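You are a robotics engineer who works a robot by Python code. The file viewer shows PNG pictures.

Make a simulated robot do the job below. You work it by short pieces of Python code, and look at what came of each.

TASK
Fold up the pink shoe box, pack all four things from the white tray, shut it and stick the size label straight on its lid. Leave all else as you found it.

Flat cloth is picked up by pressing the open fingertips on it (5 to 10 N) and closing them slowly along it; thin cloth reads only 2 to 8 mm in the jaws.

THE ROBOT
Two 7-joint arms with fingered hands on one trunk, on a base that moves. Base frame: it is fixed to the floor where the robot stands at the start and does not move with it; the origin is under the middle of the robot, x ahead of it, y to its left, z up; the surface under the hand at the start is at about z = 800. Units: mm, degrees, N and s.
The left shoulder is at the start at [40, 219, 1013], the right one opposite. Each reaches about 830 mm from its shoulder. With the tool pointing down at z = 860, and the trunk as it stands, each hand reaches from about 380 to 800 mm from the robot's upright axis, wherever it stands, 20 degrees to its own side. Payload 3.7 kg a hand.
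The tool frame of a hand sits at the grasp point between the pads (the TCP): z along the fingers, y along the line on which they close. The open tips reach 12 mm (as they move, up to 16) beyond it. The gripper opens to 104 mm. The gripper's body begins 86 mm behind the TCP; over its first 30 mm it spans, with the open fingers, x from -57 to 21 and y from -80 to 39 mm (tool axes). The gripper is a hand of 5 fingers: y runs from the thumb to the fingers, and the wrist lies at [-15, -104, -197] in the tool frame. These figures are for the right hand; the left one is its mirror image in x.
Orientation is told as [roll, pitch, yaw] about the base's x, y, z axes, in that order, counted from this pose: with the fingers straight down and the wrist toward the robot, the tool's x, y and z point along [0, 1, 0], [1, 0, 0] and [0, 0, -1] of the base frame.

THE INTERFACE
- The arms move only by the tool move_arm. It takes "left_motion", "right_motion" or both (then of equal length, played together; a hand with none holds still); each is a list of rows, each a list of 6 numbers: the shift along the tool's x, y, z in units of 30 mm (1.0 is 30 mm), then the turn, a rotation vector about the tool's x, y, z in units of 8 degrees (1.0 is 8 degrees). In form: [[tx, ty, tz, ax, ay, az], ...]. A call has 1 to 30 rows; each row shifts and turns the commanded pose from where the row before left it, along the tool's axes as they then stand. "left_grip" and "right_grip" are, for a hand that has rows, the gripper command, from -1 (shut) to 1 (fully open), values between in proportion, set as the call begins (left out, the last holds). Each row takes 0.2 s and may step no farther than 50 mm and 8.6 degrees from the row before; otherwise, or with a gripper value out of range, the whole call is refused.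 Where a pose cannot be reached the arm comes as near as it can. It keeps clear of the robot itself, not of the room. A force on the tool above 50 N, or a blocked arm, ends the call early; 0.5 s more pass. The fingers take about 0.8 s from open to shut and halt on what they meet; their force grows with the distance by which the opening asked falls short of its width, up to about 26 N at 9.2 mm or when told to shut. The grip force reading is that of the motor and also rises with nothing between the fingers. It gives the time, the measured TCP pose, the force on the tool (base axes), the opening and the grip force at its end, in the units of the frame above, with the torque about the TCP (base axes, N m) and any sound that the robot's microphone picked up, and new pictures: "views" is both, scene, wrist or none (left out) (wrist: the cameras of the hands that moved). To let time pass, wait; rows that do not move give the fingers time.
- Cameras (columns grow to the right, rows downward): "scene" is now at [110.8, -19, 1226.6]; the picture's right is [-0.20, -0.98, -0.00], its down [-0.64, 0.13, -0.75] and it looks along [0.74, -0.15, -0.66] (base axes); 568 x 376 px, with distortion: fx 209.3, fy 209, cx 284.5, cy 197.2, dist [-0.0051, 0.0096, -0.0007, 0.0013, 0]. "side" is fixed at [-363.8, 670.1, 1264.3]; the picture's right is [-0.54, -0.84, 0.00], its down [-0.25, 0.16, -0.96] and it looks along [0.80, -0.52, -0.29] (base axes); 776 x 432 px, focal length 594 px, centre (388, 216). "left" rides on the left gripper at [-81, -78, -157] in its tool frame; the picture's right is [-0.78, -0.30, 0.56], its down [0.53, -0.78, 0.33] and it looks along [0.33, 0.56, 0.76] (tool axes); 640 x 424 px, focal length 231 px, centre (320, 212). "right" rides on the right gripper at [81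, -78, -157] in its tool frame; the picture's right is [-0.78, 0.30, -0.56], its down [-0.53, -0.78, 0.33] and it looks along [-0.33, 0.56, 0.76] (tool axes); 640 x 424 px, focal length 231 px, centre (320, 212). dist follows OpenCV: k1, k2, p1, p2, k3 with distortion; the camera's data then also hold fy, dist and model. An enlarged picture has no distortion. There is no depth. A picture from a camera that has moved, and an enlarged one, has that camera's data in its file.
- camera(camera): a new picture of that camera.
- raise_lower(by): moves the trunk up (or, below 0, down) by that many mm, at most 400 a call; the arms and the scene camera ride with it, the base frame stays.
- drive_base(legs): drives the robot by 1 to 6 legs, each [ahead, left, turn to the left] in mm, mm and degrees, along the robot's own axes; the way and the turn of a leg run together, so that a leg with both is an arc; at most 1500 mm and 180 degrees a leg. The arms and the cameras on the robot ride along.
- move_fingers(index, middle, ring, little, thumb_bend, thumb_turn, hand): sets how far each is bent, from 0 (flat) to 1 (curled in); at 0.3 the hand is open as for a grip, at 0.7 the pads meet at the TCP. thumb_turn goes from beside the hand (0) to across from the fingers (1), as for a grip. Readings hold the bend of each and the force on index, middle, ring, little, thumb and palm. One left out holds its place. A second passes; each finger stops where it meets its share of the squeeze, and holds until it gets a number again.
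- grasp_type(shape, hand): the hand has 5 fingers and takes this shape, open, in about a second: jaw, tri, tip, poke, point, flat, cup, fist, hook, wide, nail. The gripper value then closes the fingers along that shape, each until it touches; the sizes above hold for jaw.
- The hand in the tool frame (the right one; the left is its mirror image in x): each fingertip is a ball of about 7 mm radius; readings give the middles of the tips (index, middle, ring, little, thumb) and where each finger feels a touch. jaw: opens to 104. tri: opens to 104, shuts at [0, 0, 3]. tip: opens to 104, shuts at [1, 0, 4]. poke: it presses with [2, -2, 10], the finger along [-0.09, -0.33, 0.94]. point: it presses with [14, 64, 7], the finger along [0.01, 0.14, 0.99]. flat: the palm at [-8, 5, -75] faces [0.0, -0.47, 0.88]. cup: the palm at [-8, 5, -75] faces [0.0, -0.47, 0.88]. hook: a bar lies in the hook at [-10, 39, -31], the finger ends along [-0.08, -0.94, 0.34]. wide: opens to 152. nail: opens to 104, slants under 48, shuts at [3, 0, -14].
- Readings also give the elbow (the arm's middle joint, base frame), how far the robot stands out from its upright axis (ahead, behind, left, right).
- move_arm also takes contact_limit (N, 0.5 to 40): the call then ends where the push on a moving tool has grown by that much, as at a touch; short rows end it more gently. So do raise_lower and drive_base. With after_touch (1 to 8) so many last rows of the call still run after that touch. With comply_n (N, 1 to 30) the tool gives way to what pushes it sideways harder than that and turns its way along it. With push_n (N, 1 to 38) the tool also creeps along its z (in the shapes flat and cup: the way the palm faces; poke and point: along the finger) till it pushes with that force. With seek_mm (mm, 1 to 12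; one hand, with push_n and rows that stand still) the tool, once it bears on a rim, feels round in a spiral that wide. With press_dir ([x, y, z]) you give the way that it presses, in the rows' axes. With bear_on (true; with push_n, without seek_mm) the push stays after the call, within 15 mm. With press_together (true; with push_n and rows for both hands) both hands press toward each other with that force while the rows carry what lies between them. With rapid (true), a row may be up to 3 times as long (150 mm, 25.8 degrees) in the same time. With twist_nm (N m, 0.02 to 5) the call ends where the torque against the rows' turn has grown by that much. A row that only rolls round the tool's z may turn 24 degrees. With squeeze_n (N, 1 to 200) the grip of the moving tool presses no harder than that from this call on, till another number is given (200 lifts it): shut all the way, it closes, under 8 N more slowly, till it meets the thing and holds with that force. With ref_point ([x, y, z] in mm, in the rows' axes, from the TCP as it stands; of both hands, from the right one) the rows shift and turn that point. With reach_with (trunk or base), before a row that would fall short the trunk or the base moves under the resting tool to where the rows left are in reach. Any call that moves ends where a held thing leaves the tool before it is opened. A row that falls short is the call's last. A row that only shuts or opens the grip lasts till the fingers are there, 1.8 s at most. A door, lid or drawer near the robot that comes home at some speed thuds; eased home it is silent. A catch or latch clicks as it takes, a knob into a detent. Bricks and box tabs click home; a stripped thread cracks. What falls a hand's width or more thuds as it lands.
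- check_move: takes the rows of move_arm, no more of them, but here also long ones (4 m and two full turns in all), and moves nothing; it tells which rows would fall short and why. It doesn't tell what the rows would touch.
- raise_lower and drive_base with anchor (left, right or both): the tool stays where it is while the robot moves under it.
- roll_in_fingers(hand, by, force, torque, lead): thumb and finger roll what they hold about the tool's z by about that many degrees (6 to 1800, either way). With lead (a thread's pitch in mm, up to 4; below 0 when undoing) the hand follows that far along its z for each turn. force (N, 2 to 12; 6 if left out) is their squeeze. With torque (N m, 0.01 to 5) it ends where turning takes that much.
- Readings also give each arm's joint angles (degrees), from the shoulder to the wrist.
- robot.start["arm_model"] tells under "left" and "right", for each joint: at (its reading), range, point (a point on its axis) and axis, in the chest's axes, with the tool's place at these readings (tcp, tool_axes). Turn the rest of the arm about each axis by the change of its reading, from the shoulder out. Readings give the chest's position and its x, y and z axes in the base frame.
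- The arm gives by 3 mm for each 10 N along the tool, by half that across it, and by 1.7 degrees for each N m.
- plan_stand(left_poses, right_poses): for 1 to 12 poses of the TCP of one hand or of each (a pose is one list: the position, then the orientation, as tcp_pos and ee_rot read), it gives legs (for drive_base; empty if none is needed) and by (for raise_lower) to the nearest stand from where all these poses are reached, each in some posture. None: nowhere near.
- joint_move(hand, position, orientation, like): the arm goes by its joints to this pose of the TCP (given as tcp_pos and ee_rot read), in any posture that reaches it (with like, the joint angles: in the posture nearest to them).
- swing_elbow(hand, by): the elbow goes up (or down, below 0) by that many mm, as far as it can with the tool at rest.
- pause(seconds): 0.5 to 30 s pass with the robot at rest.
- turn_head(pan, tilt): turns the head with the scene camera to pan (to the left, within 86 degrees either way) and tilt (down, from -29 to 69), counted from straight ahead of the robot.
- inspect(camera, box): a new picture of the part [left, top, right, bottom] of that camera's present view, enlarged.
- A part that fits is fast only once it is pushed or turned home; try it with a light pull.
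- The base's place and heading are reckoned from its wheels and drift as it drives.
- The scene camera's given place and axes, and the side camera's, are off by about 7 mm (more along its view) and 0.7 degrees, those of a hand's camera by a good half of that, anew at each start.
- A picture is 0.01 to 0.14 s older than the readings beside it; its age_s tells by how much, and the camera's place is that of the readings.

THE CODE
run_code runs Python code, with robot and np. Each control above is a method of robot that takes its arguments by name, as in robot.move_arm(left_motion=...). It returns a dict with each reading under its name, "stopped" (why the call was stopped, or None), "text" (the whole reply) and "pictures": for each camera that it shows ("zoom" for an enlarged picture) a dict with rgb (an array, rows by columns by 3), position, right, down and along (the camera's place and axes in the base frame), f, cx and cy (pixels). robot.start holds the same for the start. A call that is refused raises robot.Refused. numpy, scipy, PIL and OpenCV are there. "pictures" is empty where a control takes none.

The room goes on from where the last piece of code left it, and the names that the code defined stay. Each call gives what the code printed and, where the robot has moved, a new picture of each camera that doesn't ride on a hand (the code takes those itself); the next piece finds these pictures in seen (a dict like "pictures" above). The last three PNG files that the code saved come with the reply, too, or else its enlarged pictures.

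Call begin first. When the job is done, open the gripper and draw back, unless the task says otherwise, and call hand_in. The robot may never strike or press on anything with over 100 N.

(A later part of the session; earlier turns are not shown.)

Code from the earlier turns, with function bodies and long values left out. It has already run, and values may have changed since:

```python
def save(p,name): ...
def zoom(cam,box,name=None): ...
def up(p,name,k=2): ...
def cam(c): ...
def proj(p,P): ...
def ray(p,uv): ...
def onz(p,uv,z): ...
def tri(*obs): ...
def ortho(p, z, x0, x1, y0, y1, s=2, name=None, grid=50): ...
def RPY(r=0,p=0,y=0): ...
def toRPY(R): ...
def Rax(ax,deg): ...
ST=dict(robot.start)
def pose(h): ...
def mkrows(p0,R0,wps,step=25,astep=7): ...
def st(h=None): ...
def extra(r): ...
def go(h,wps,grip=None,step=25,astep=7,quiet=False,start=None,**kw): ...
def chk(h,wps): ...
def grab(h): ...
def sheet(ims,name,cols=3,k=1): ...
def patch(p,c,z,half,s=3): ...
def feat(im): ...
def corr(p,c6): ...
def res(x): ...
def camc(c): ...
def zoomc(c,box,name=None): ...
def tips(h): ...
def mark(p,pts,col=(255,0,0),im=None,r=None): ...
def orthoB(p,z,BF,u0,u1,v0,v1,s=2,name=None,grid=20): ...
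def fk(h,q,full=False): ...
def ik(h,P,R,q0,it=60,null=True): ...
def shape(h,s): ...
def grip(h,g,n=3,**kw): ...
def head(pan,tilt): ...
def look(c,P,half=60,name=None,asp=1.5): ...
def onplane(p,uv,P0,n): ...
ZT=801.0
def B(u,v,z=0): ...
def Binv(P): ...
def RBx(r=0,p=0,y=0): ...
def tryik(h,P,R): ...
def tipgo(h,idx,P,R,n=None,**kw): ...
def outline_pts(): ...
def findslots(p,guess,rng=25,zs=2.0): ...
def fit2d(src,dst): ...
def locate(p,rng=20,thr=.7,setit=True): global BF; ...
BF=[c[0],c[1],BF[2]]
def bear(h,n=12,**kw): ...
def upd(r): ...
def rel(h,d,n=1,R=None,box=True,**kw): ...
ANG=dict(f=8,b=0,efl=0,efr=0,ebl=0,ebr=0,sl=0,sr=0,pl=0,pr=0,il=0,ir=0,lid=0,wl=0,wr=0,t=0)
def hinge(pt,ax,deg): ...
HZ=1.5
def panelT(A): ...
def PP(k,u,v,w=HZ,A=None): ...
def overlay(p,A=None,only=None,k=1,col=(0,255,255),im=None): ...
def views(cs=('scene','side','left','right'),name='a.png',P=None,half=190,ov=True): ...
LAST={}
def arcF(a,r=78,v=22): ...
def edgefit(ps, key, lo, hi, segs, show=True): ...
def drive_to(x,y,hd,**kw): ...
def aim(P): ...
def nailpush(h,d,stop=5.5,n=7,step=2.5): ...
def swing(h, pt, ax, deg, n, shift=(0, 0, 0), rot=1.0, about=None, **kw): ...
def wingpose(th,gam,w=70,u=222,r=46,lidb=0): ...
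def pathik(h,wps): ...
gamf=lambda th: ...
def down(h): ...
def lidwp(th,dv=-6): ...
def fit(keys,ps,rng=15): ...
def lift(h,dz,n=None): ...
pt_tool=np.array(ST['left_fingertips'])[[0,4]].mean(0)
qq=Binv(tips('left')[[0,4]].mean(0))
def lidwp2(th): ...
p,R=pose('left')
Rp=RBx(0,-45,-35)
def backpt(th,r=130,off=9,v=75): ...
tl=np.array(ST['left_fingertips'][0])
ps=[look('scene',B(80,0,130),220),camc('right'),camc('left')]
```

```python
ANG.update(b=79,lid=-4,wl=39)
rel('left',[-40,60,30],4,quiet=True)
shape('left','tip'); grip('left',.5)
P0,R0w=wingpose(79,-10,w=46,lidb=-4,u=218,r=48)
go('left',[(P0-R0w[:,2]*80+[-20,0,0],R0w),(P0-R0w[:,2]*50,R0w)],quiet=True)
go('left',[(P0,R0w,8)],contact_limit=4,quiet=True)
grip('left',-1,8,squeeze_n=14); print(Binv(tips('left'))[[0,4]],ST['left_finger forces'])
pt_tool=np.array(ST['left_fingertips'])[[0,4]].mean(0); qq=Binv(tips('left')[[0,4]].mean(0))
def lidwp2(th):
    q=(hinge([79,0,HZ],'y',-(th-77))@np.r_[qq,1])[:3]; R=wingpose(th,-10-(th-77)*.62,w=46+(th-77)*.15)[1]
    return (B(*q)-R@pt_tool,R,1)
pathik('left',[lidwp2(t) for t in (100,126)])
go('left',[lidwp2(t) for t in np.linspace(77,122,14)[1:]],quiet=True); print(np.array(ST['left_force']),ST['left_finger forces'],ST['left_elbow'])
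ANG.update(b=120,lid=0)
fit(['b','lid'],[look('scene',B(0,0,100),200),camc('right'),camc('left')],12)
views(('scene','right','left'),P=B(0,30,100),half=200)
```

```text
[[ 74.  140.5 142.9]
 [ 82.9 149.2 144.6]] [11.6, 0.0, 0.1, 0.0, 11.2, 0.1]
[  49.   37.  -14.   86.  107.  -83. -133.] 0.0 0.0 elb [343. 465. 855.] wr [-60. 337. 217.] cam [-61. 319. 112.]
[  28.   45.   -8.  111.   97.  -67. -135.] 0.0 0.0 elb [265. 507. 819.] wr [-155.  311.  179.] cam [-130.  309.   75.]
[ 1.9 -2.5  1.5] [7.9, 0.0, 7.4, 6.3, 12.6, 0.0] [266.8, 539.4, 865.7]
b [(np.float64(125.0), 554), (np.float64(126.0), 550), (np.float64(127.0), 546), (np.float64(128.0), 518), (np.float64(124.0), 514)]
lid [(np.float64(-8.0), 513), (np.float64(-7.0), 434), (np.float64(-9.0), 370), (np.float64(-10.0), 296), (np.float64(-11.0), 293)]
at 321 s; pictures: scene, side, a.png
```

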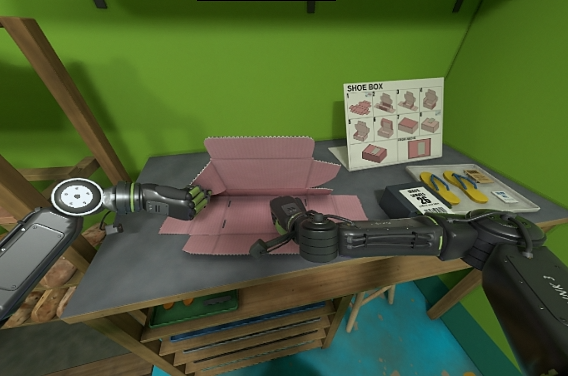

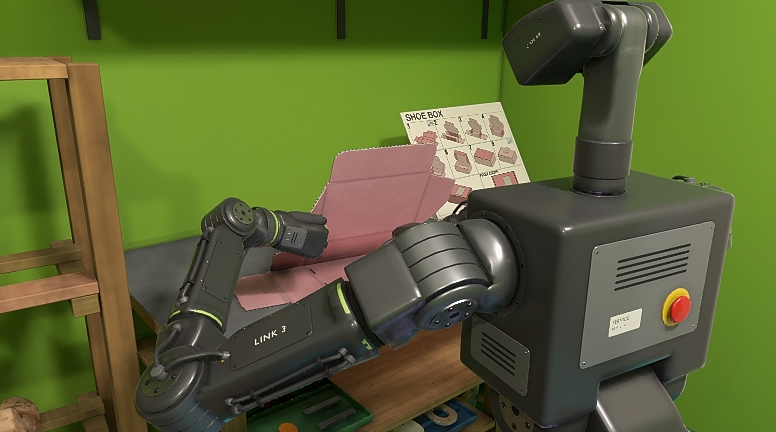

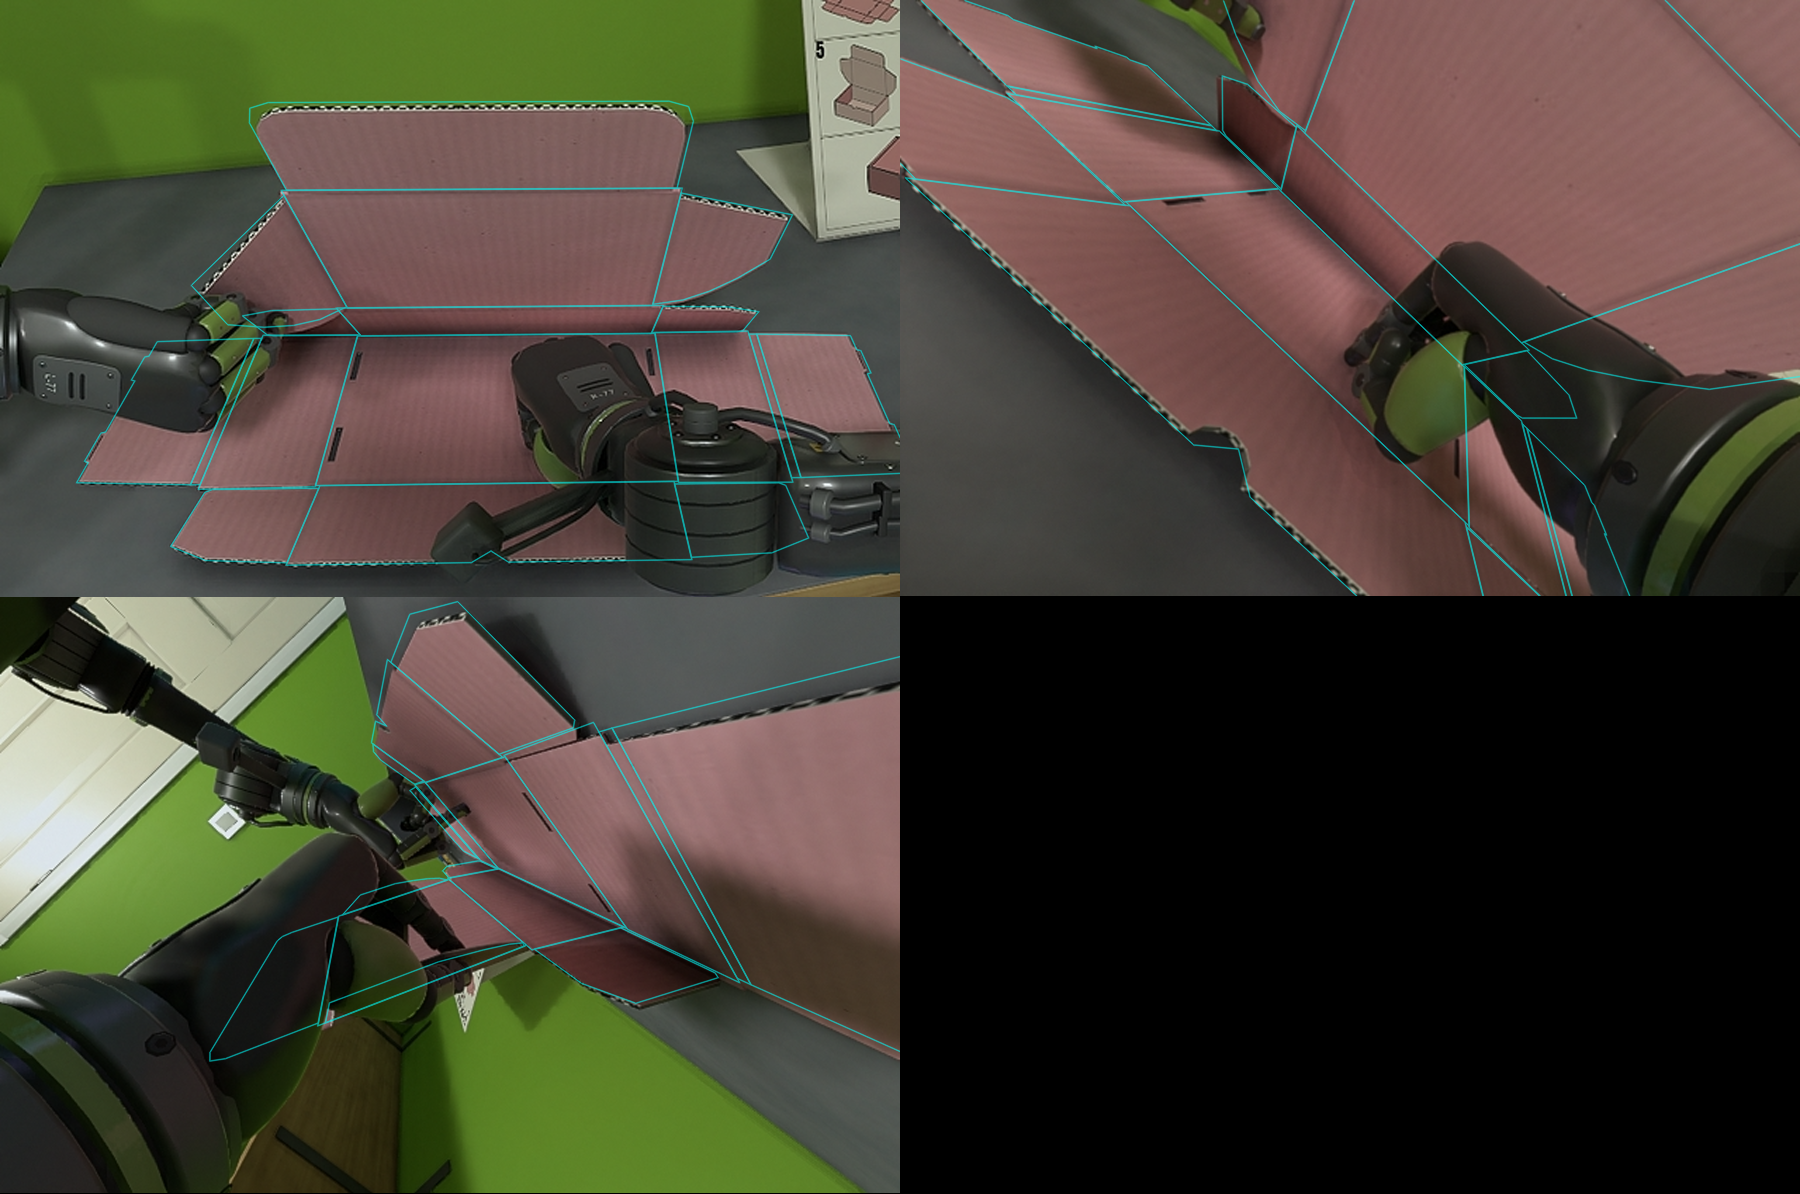

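```python
go('left',[lidwp2(t) for t in np.linspace(122,90,10)[1:]],quiet=True)
grip('left',0.4,5,squeeze_n=200)
p,R=pose('left'); go('left',(p-R[:,2]*70,R),quiet=True)
r=upd(robot.swing_elbow(hand='left',by=80)); print(ST['left_elbow'])
ANG.update(b=88,lid=-5,wl=39); ps=[look('scene',B(80,0,130),220),camc('right'),camc('left')]; fit(['b','lid','wl','b','lid'],ps)
views(('scene','right'),P=B(80,0,130),half=220); st()
```

```text
[305.2, 551.6, 977.2]
b [(np.float64(91.0), 1805), (np.float64(92.0), 1788), (np.float64(90.0), 1757), (np.float64(89.0), 1718), (np.float64(93.0), 1698)]
lid [(np.float64(-3.0), 1288), (np.float64(-4.0), 1228), (np.float64(-2.0), 1193), (np.float64(-1.0), 1081), (np.float64(0.0), 1030)]
wl [(np.float64(41.0), 891), (np.float64(42.0), 879), (np.float64(40.0), 738), (np.float64(43.0), 733), (np.float64(39.0), 520)]
b [(np.float64(91.0), 1805), (np.float64(92.0), 1788), (np.float64(90.0), 1757), (np.float64(89.0), 1718), (np.float64(93.0), 1698)]
lid [(np.float64(-3.0), 1288), (np.float64(-4.0), 1228), (np.float64(-2.0), 1193), (np.float64(-1.0), 1081), (np.float64(0.0), 1030)]
L [622.6 263.7 965.6] [  70.6   -0.4 -137.3] F [-0.3  0.3 -0.4] op 77.0 ff [0.  0.1 0.1 0.  0.  0. ] J [  77   63  -63   82  150  -70 -146]
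R [561.4  50.2 810.3] [  0.3 -25.1  14.7] F [-3.1 -2.  20.9] op 0.0 ff [20.6  0.1  0.   0.   0.1  0. ] J [ 78  29 -90 121  17 -74  81]
at 328 s; pictures: scene, side, a.png
```

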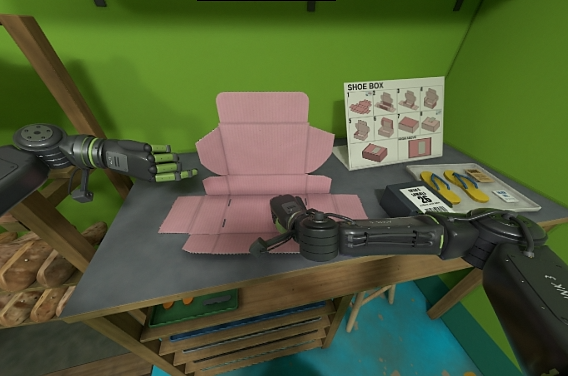

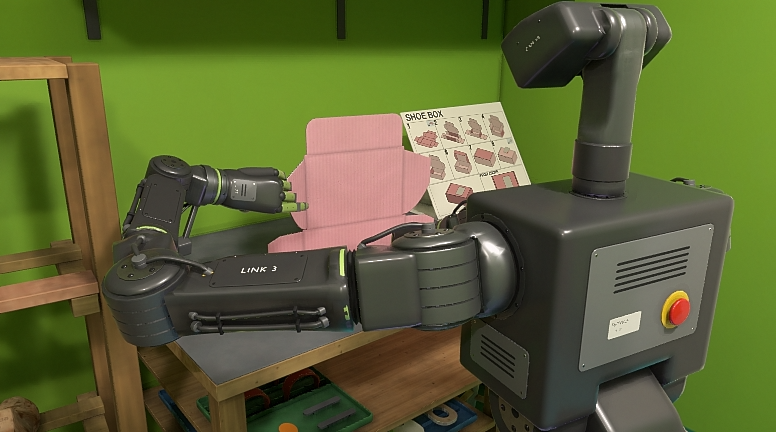

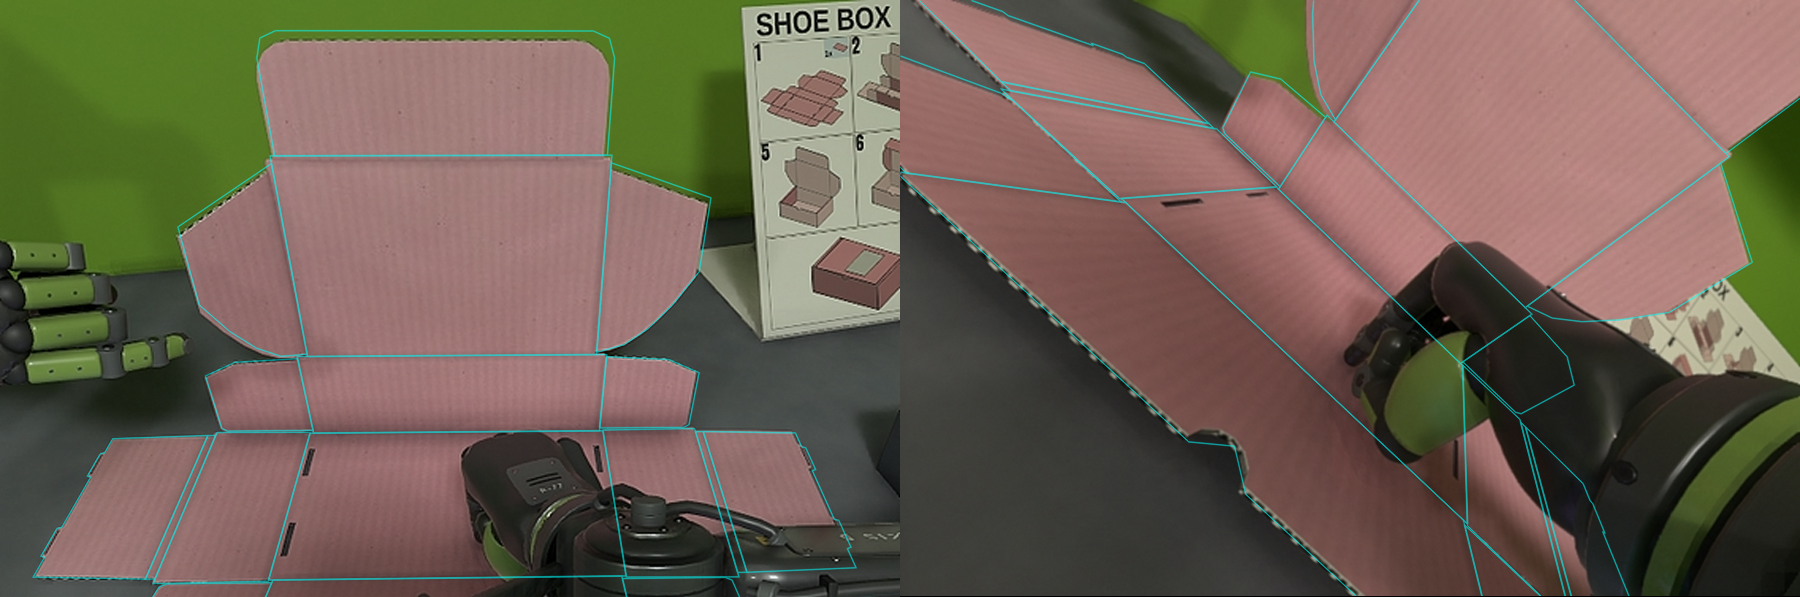

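```python
ANG.update(b=90,lid=-3,wl=41)
def Rzy(z,y):
    z=np.array(z,float);z/=np.linalg.norm(z); y=np.array(y,float); y-=z*(y@z); y/=np.linalg.norm(y)
    return Rax('z',BF[2])@np.array([np.cross(y,z),y,z]).T
def earpt(back,s,a,r=58,off=9,z=47):
    # ball centre on the outer face of an ear folded by a
    a=np.radians(a); k=1 if back else -1
    return B(k*(79-r*np.sin(a)+off*np.cos(a)),s*(120+r*np.cos(a)+off*np.sin(a)),z)
shape('left','poke'); tl=np.array(ST['left_fingertips'][0]); print(tl)
Re=Rzy([0,-np.cos(np.radians(28)),-np.sin(np.radians(28))],[1,0,0])
w=[(B(60,235,90)-Re@tl,Re),(B(93,215,55)-Re@tl,Re),(earpt(1,1,-4)-Re@tl,Re)]
pathik('left',w+[(earpt(1,1,a)-Re@tl,Re) for a in(45,90,128)])
go('left',w[:2]); go('left',w[2]+(8,),contact_limit=3)
print(Binv(tips('left')))
views(('scene','left'),P=B(60,150,50),half=150)
```

```text
[-2.4  4.2  3.9]
[ 59.  56. -45.  71. 120. -54.  16.] 0.0 0.0 elb [314. 535. 921.] wr [-49. 421. 169.] cam [-22. 340. 235.]
[ 52.  40. -23.  62.  99. -64.  15.] 0.0 0.0 elb [346. 474. 868.] wr [-16. 401. 134.] cam [ 11. 320. 200.]
[ 48.  35. -19.  68.  91. -63.  20.] 0.0 0.0 elb [346. 454. 845.] wr [-17. 363. 126.] cam [ 10. 282. 192.]
[ 38.  40. -16.  83.  90. -60.  28.] 0.0 0.0 elb [308. 480. 826.] wr [-64. 353. 126.] cam [-38. 273. 192.]
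[ 35.  41. -19.  93.  86. -55.  36.] 0.0 0.0 elb [295. 487. 820.] wr [-88. 315. 126.] cam [-61. 234. 192.]
[ 38.  39. -25.  95.  82. -52.  42.] 0.0 0.0 elb [308. 474. 821.] wr [-81. 277. 126.] cam [-54. 197. 192.]
  >> the left forearm leant on something, up to 11 N
L [719.  284.1 856.1] [-61.9  -0.1  -5.2] F [ 0.1  0.  -0.5] op 0.0 ff [0.  0.1 0.1 0.  0.  0. ] J [ 69  52 -68  63 136 -46   4]
   err [ 0.3 -0.2 -0.4] 0.1
L [714.9 245.3 847.9] [-62.    0.3  -5.1] F [0.4 0.1 1. ] op 0.0 ff [0.  0.  0.1 0.  0.1 0. ] J [ 71  52 -72  68 135 -40   8]
   err [ 0.   1.1 -0.2] 0.3
[[ 88.9 176.9  47.7]
 [ 83.8 226.2  61.1]
 [ 80.6 241.6  51.2]
 [ 77.9 253.   42.5]
 [ 84.9 213.7  70.9]]
at 339 s; pictures: scene, side, a.png
```

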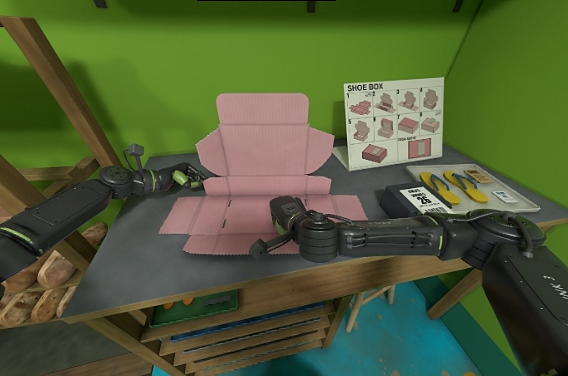

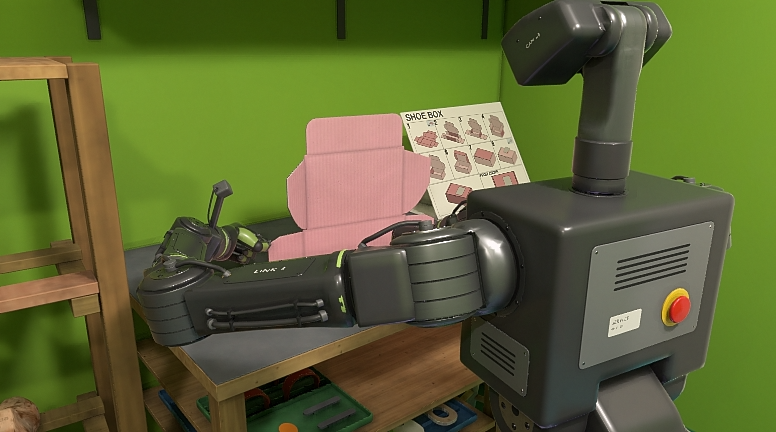

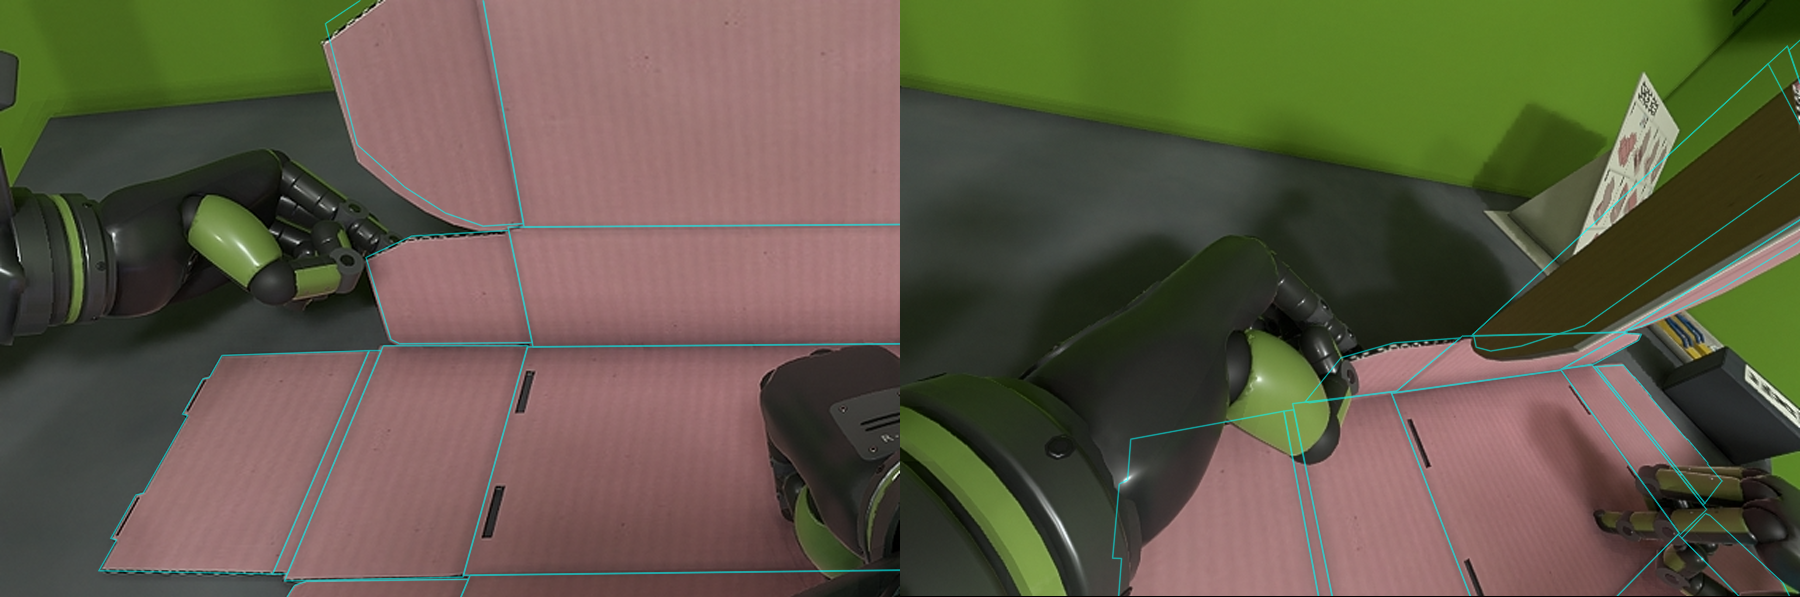

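```python
def boxd(P,c,yaw,half):
    q=np.abs((P-np.array(c,float))@Rax('z',yaw))-np.array(half,float)
    return np.linalg.norm(np.maximum(q,0),axis=-1)+np.minimum(q.max(-1),0)
OBST={'rack':([720,1090,615],6,[215,525,615]),'table':([748,-130,400],6,[308,640,401]),'shelf':([850,0,1420],6,[205,900,28]),'wall':([1250,0,1000],6,[200,2000,1000]),'rwall':([700,-990,1000],6,[1000,200,1000]),
      'disp':([570,-335,838],6,[68,60,38]),'card':([915,-445,950],6,[95,215,150])}
def clear(h,q=None,verbose=True):
    q=ST[h+'_joint angles'] if q is None else q
    p,R,pts,_=fk(h,q,True); t=np.linspace(0,1,12)[:,None]
    cm=p+R@np.array([-81 if h=='left' else 81,-78,-157]); hb=p+R@np.array([0,-25,-110])
    parts={'upper':(pts[1]*(1-t)+pts[3]*t,62),'fore':(pts[3]*(1-t)+pts[5]*t,55),'wrist':(pts[5]*(1-t)+hb*t,48),'cam':(cm[None],28)}
    out=[]
    for n,(P,r) in parts.items():
        for o,(c,y,hf) in OBST.items(): out.append((round(float(boxd(P,c,y,hf).min()-r)),n,o))
    out.sort()
    if verbose: print(h,'clear',out[:3],'elbow',pts[3].round())
    return out[0]
def pathik(h,wps):
    q=np.array(ST[h+'_joint angles'],float)
    for P,R in [w[:2] for w in wps]:
        q,e,ea=ik(h,np.array(P),R,q,25,null=False); _,_,pts,_=fk(h,q,True); cm=P+R@np.array([-81 if h=='left' else 81,-78,-157])
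        print(q.round(),round(e,1),round(ea,1),'elb',pts[3].round(),'wr',Binv(pts[5]).round(),'cam',Binv(cm).round(),clear(h,q,False))
clear('left'); clear('left',[59,56,-45,71,120,-54,16]); clear('right')
pathik('left',[(earpt(1,1,a)-Re@tl,Re) for a in(20,45,70,90,110,128)])
for a0,a1 in((-4,45),(45,90),(90,127)):
    go('left',[(earpt(1,1,a)-Re@tl,Re,1) for a in np.linspace(a0,a1,9)[1:]],quiet=True); print(Binv(tips('left'))[0],ST['left_finger forces'],ST['left_force']); clear('left')
ANG['ebl']=127
views(('scene','left','right'),P=B(40,100,50),half=150)
```

```text
left clear [(34, 'fore', 'rack'), (52, 'wrist', 'table'), (68, 'wrist', 'rack')] elbow [344. 515. 946.]
left clear [(-14, 'fore', 'rack'), (1, 'wrist', 'rack'), (89, 'fore', 'table')] elbow [313. 536. 925.]
right clear [(52, 'wrist', 'table'), (93, 'cam', 'table'), (95, 'fore', 'table')] elbow [ 355. -300.  950.]
[ 69.  56. -73.  75. 135. -37.   9.] 0.0 0.0 elb [326. 533. 947.] wr [-41. 363. 126.] cam [-15. 283. 192.] (33, 'fore', 'rack')
[ 69.  60. -74.  83. 134. -32.  12.] 0.0 0.0 elb [310. 546. 951.] wr [-64. 353. 126.] cam [-38. 273. 192.] (44, 'fore', 'rack')
[ 70.  62. -77.  90. 130. -28.  17.] 0.0 0.0 elb [304. 552. 956.] wr [-81. 334. 126.] cam [-55. 253. 192.] (50, 'wrist', 'table')
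[ 71.  61. -80.  93. 127. -24.  22.] 0.0 0.0 elb [306. 551. 960.] wr [-88. 315. 126.] cam [-61. 234. 192.] (50, 'wrist', 'table')
[ 74.  60. -84.  95. 123. -21.  27.] 0.0 0.0 elb [315. 545. 964.] wr [-87. 294. 126.] cam [-61. 214. 192.] (50, 'wrist', 'table')
[ 76.  57. -86.  94. 120. -19.  31.] 0.0 0.0 elb [327. 536. 967.] wr [-81. 277. 126.] cam [-54. 197. 192.] (50, 'wrist', 'table')
L [670.9 248.7 849.2] [-62.   -0.5  -4.1] F [10.7  6.9  1.7] op 0.0 ff [11.4  0.1  0.   0.1  0.1  0. ] J [ 68  61 -73  83 133 -32  12]
   err [-4.4 -7.8 -1.5] 1.2
[ 50.1 176.2  47.3] [11.4, 0.1, 0.0, 0.1, 0.1, 0.0] [10.7, 6.9, 1.7]
left clear [(37, 'fore', 'rack'), (51, 'wrist', 'table'), (60, 'wrist', 'rack')] elbow [307. 550. 948.]
L [640.8 209.  854.1] [-62.1   0.   -5.5] F [11.6 15.2 10. ] op 0.0 ff [9.1 0.  0.1 0.  9.9 0. ] J [ 72  62 -79  93 128 -26  21]
   err [-1.  -4.2 -6.4] 0.3
[ 15.4 134.8  54.6] [9.1, 0.0, 0.1, 0.0, 9.9, 0.0] [11.6, 15.2, 10.0]
left clear [(58, 'wrist', 'table'), (73, 'fore', 'rack'), (78, 'fore', 'table')] elbow [304. 554. 961.]
L [639.3 163.6 848.1] [-62.2   0.9  -7.2] F [10.7 10.6 10.9] op 0.0 ff [ 0.   0.   0.   0.1 18.   0. ] J [ 75  57 -84  94 122 -22  29]
   err [ 3.4  4.1 -0.4] 2.2
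[20.7 87.7 47. ] [0.0, 0.0, 0.0, 0.1, 18.0, 0.0] [10.7, 10.6, 10.9]
left clear [(52, 'wrist', 'table'), (74, 'fore', 'table'), (96, 'fore', 'rack')] elbow [327. 536. 962.]
at 345 s; pictures: scene, side, a.png
```

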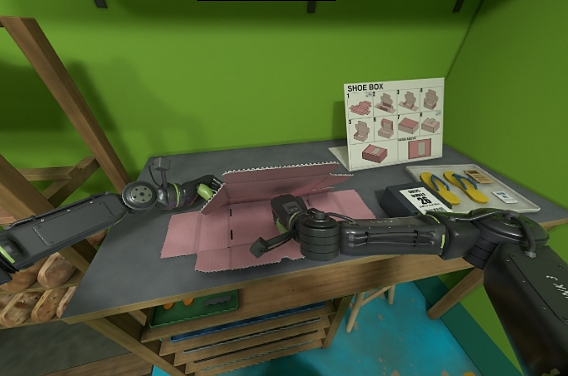

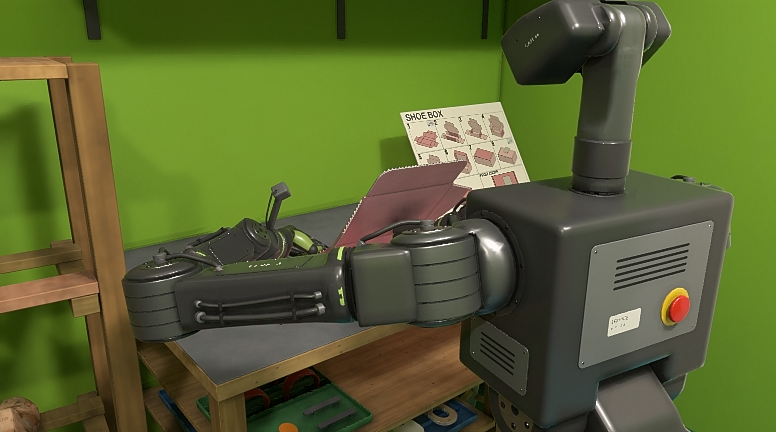

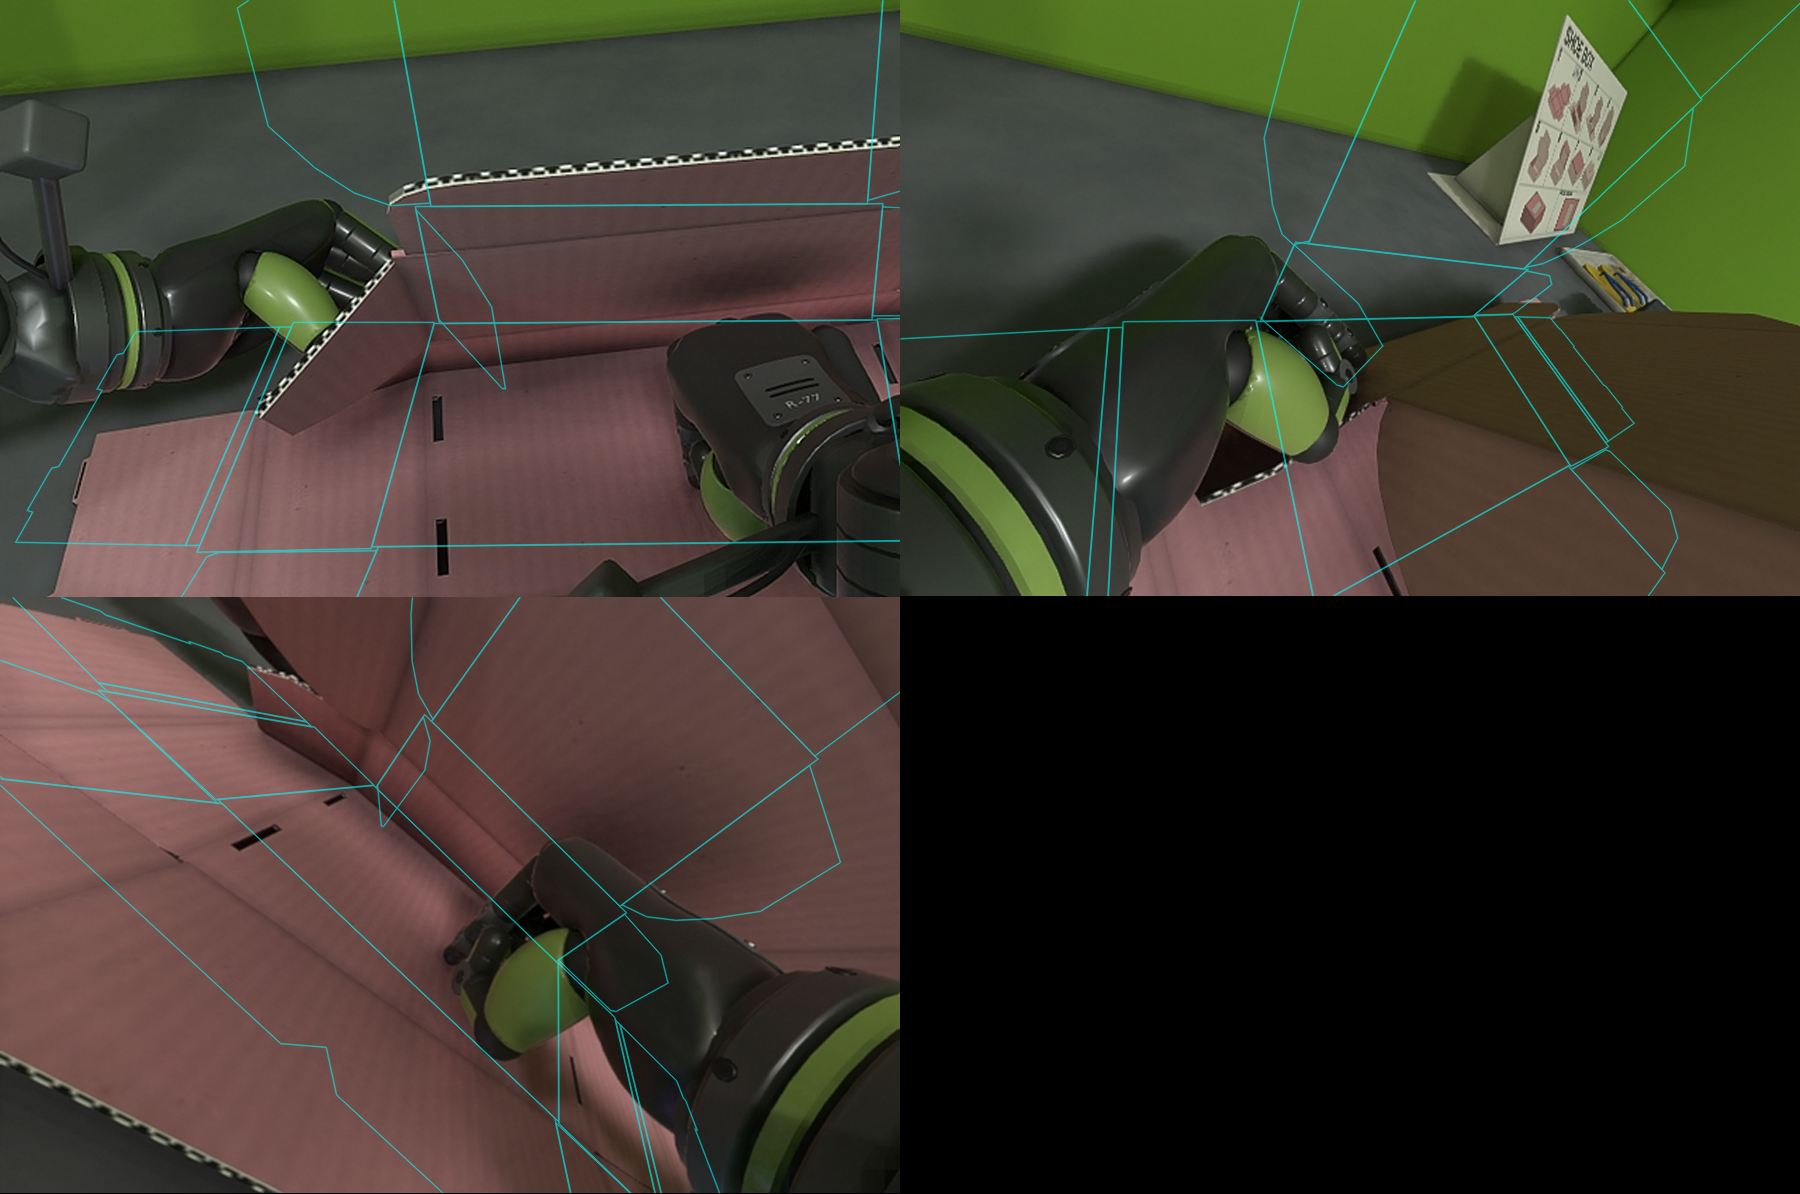

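```python
rel('left',[15,20,6],5); print(ST['left_finger forces'])
rel('left',[20,45,10],8,contact_limit=8); print(ST['left_finger forces'])
rel('left',[0,50,20],6,contact_limit=6); print(ST['left_finger forces']); clear('left')
views(ov=False)
```

```text
L [651.1 173.7 846.4] [-61.9   0.5  -6.2] F [0.6 1.  3.4] op 0.0 ff [0.  0.  0.  0.1 2.2 0.1] J [ 73  57 -81  91 123 -24  26]
   err [5.  8.5 7.7] 1.1
[0.0, 0.0, 0.0, 0.1, 2.2, 0.1]
L [673.9 219.2 854.1] [-62.    0.4  -6.3] F [0.  0.7 0.8] op 0.0 ff [0.1 0.1 0.  0.  0.1 0. ] J [ 72  57 -76  82 132 -33  16]
   err [ 1.2 -2.5  2.3] 0.2
[0.1, 0.1, 0.0, 0.0, 0.1, 0.0]
L [679.1 268.  876.3] [-62.    0.4  -6.2] F [ 0.1 -0.4  0.6] op 0.0 ff [0.  0.  0.1 0.  0.1 0. ] J [ 71  60 -71  77 135 -41  11]
   err [-0.6  1.  -2.2] 0.1
[0.0, 0.0, 0.1, 0.0, 0.1, 0.0]
left clear [(18, 'fore', 'rack'), (41, 'wrist', 'rack'), (80, 'wrist', 'table')] elbow [313. 545. 958.]
at 352 s; pictures: scene, side, a.png
```

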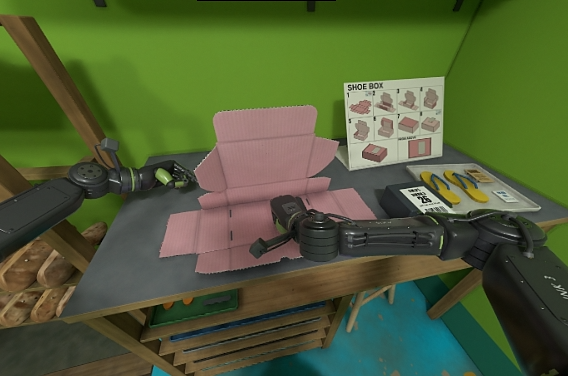

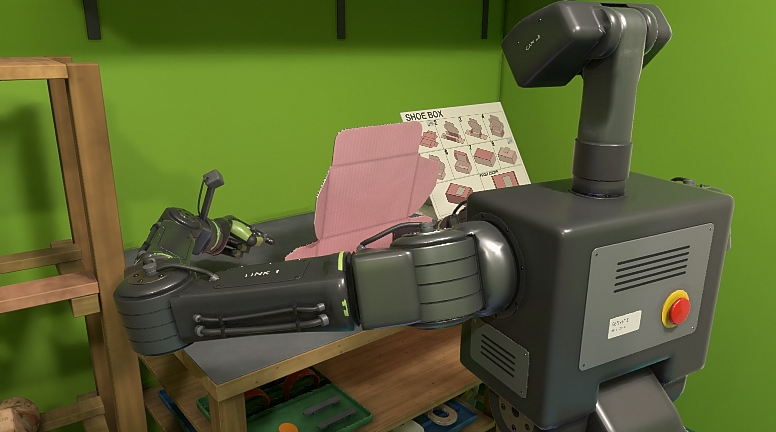

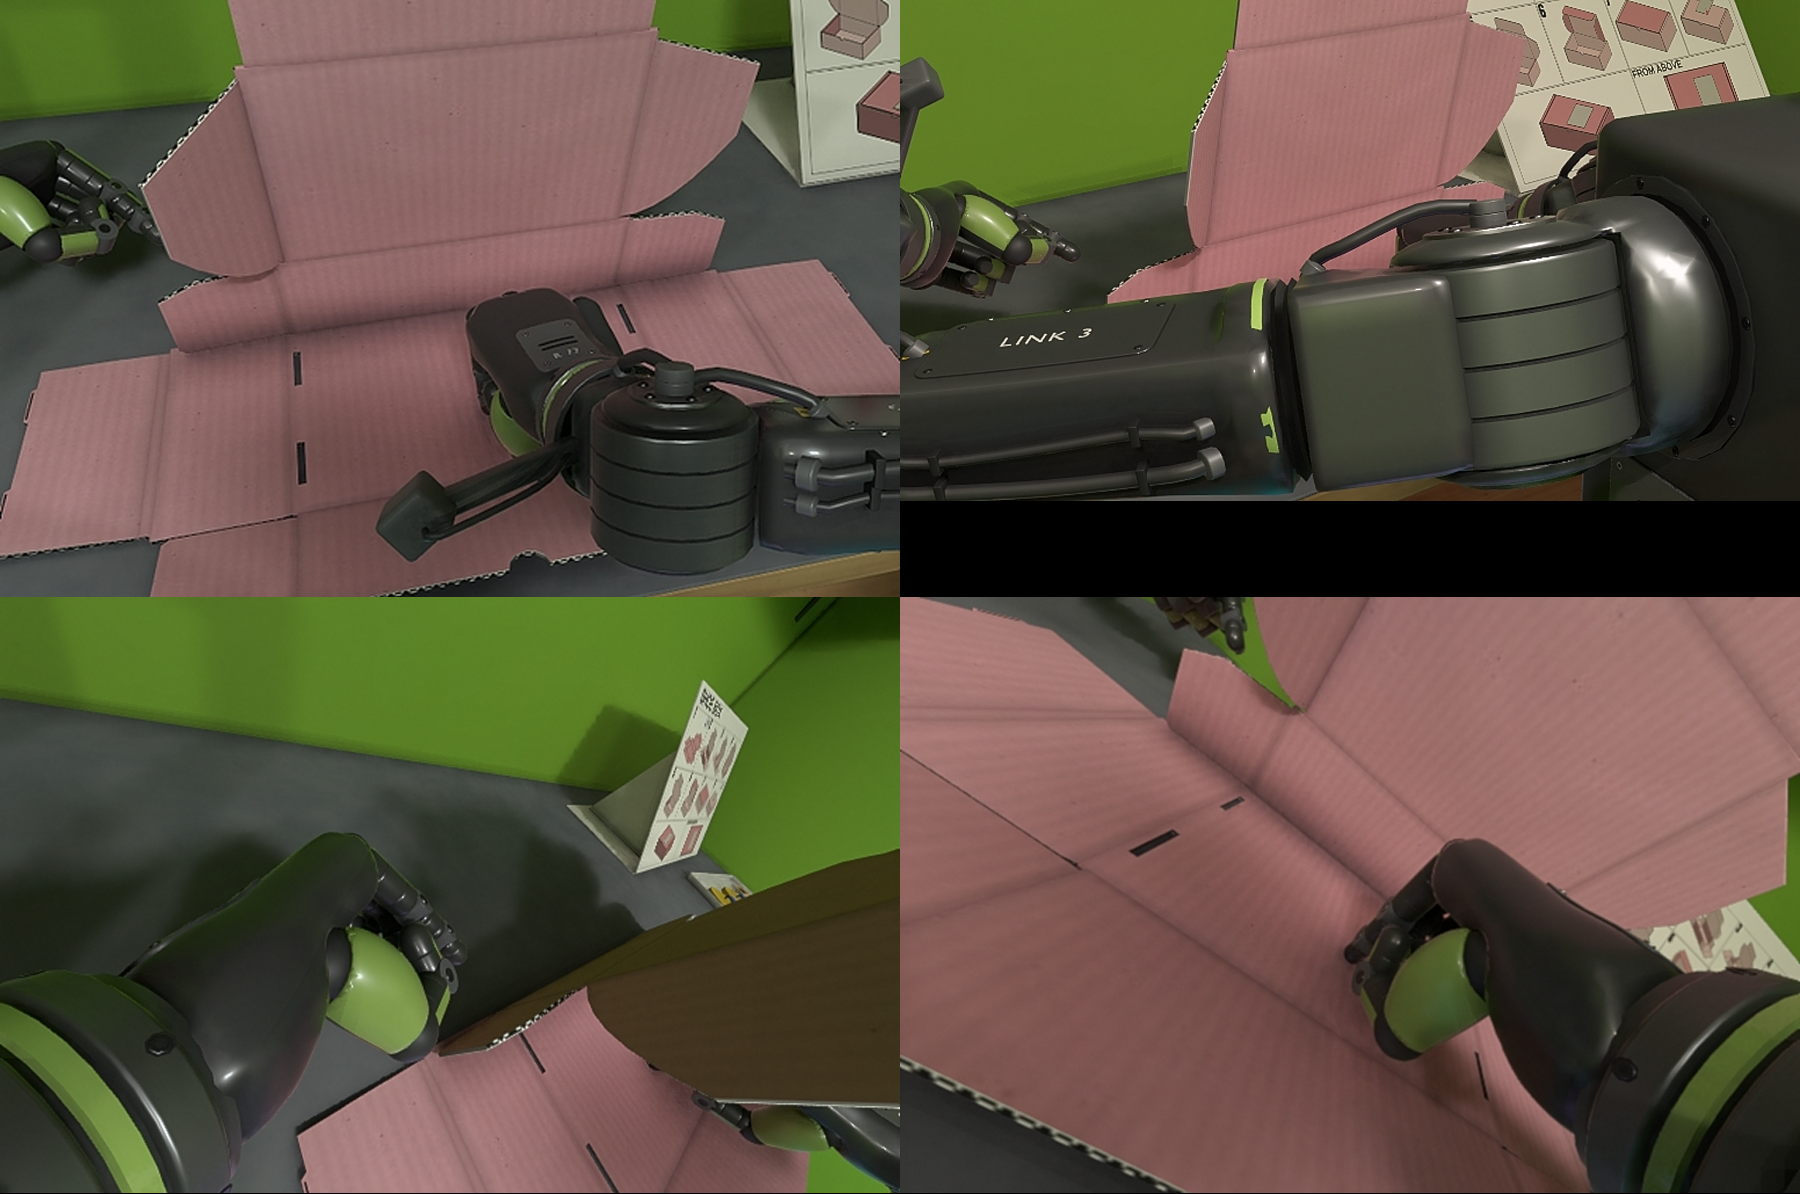

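```python
S=LAST['scene']
sl=[onz(S,np.array(uv)*568/900,ZT+2) for uv in [(297.5,368),(301.5,463),(626,318)]]
t,th,e=fit2d([(41.6,116.8),(-41.6,116.8),(41.6,-116.8)],[s[:2] for s in sl]); print(t,th,e); BF=[t[0],t[1],th]
locate(look('scene',B(0,0,0),130),8,thr=.8)
ANG.update(b=100,lid=-3,wl=40,ebl=0); ps=[look('scene',B(80,0,130),220),camc('right'),camc('left')]; fit(['b','lid','wl','b','lid'],ps)
views(('scene','right','left'),P=B(40,0,100),half=220)
z=look('scene',B(79,160,10),45,'b.png')
```

```text
[588.8  58.9] 6.738193684538461 [0.4 0.3 0.2]
[([41.9, 116.8], 0.93), ([-41.3, 116.8], 0.94), ([41.6, -116.5], 0.92), ([-47.9, -118.1], 0.09)]
BF [589.   59.1   6.7] [0.1 0.2 0.3]
b [(np.float64(104.0), 1021), (np.float64(103.0), 976), (np.float64(105.0), 967), (np.float64(106.0), 852), (np.float64(102.0), 843)]
lid [(np.float64(-2.0), 896), (np.float64(-3.0), 880), (np.float64(-1.0), 714), (np.float64(0.0), 559), (np.float64(-4.0), 535)]
wl [(np.float64(42.0), 605), (np.float64(43.0), 604), (np.float64(39.0), 589), (np.float64(41.0), 572), (np.float64(40.0), 567)]
b [(np.float64(104.0), 1021), (np.float64(103.0), 976), (np.float64(105.0), 967), (np.float64(106.0), 852), (np.float64(102.0), 843)]
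lid [(np.float64(-2.0), 896), (np.float64(-3.0), 880), (np.float64(-1.0), 714), (np.float64(0.0), 559), (np.float64(-4.0), 535)]
at 352 s; pictures: a.png, b.png
```

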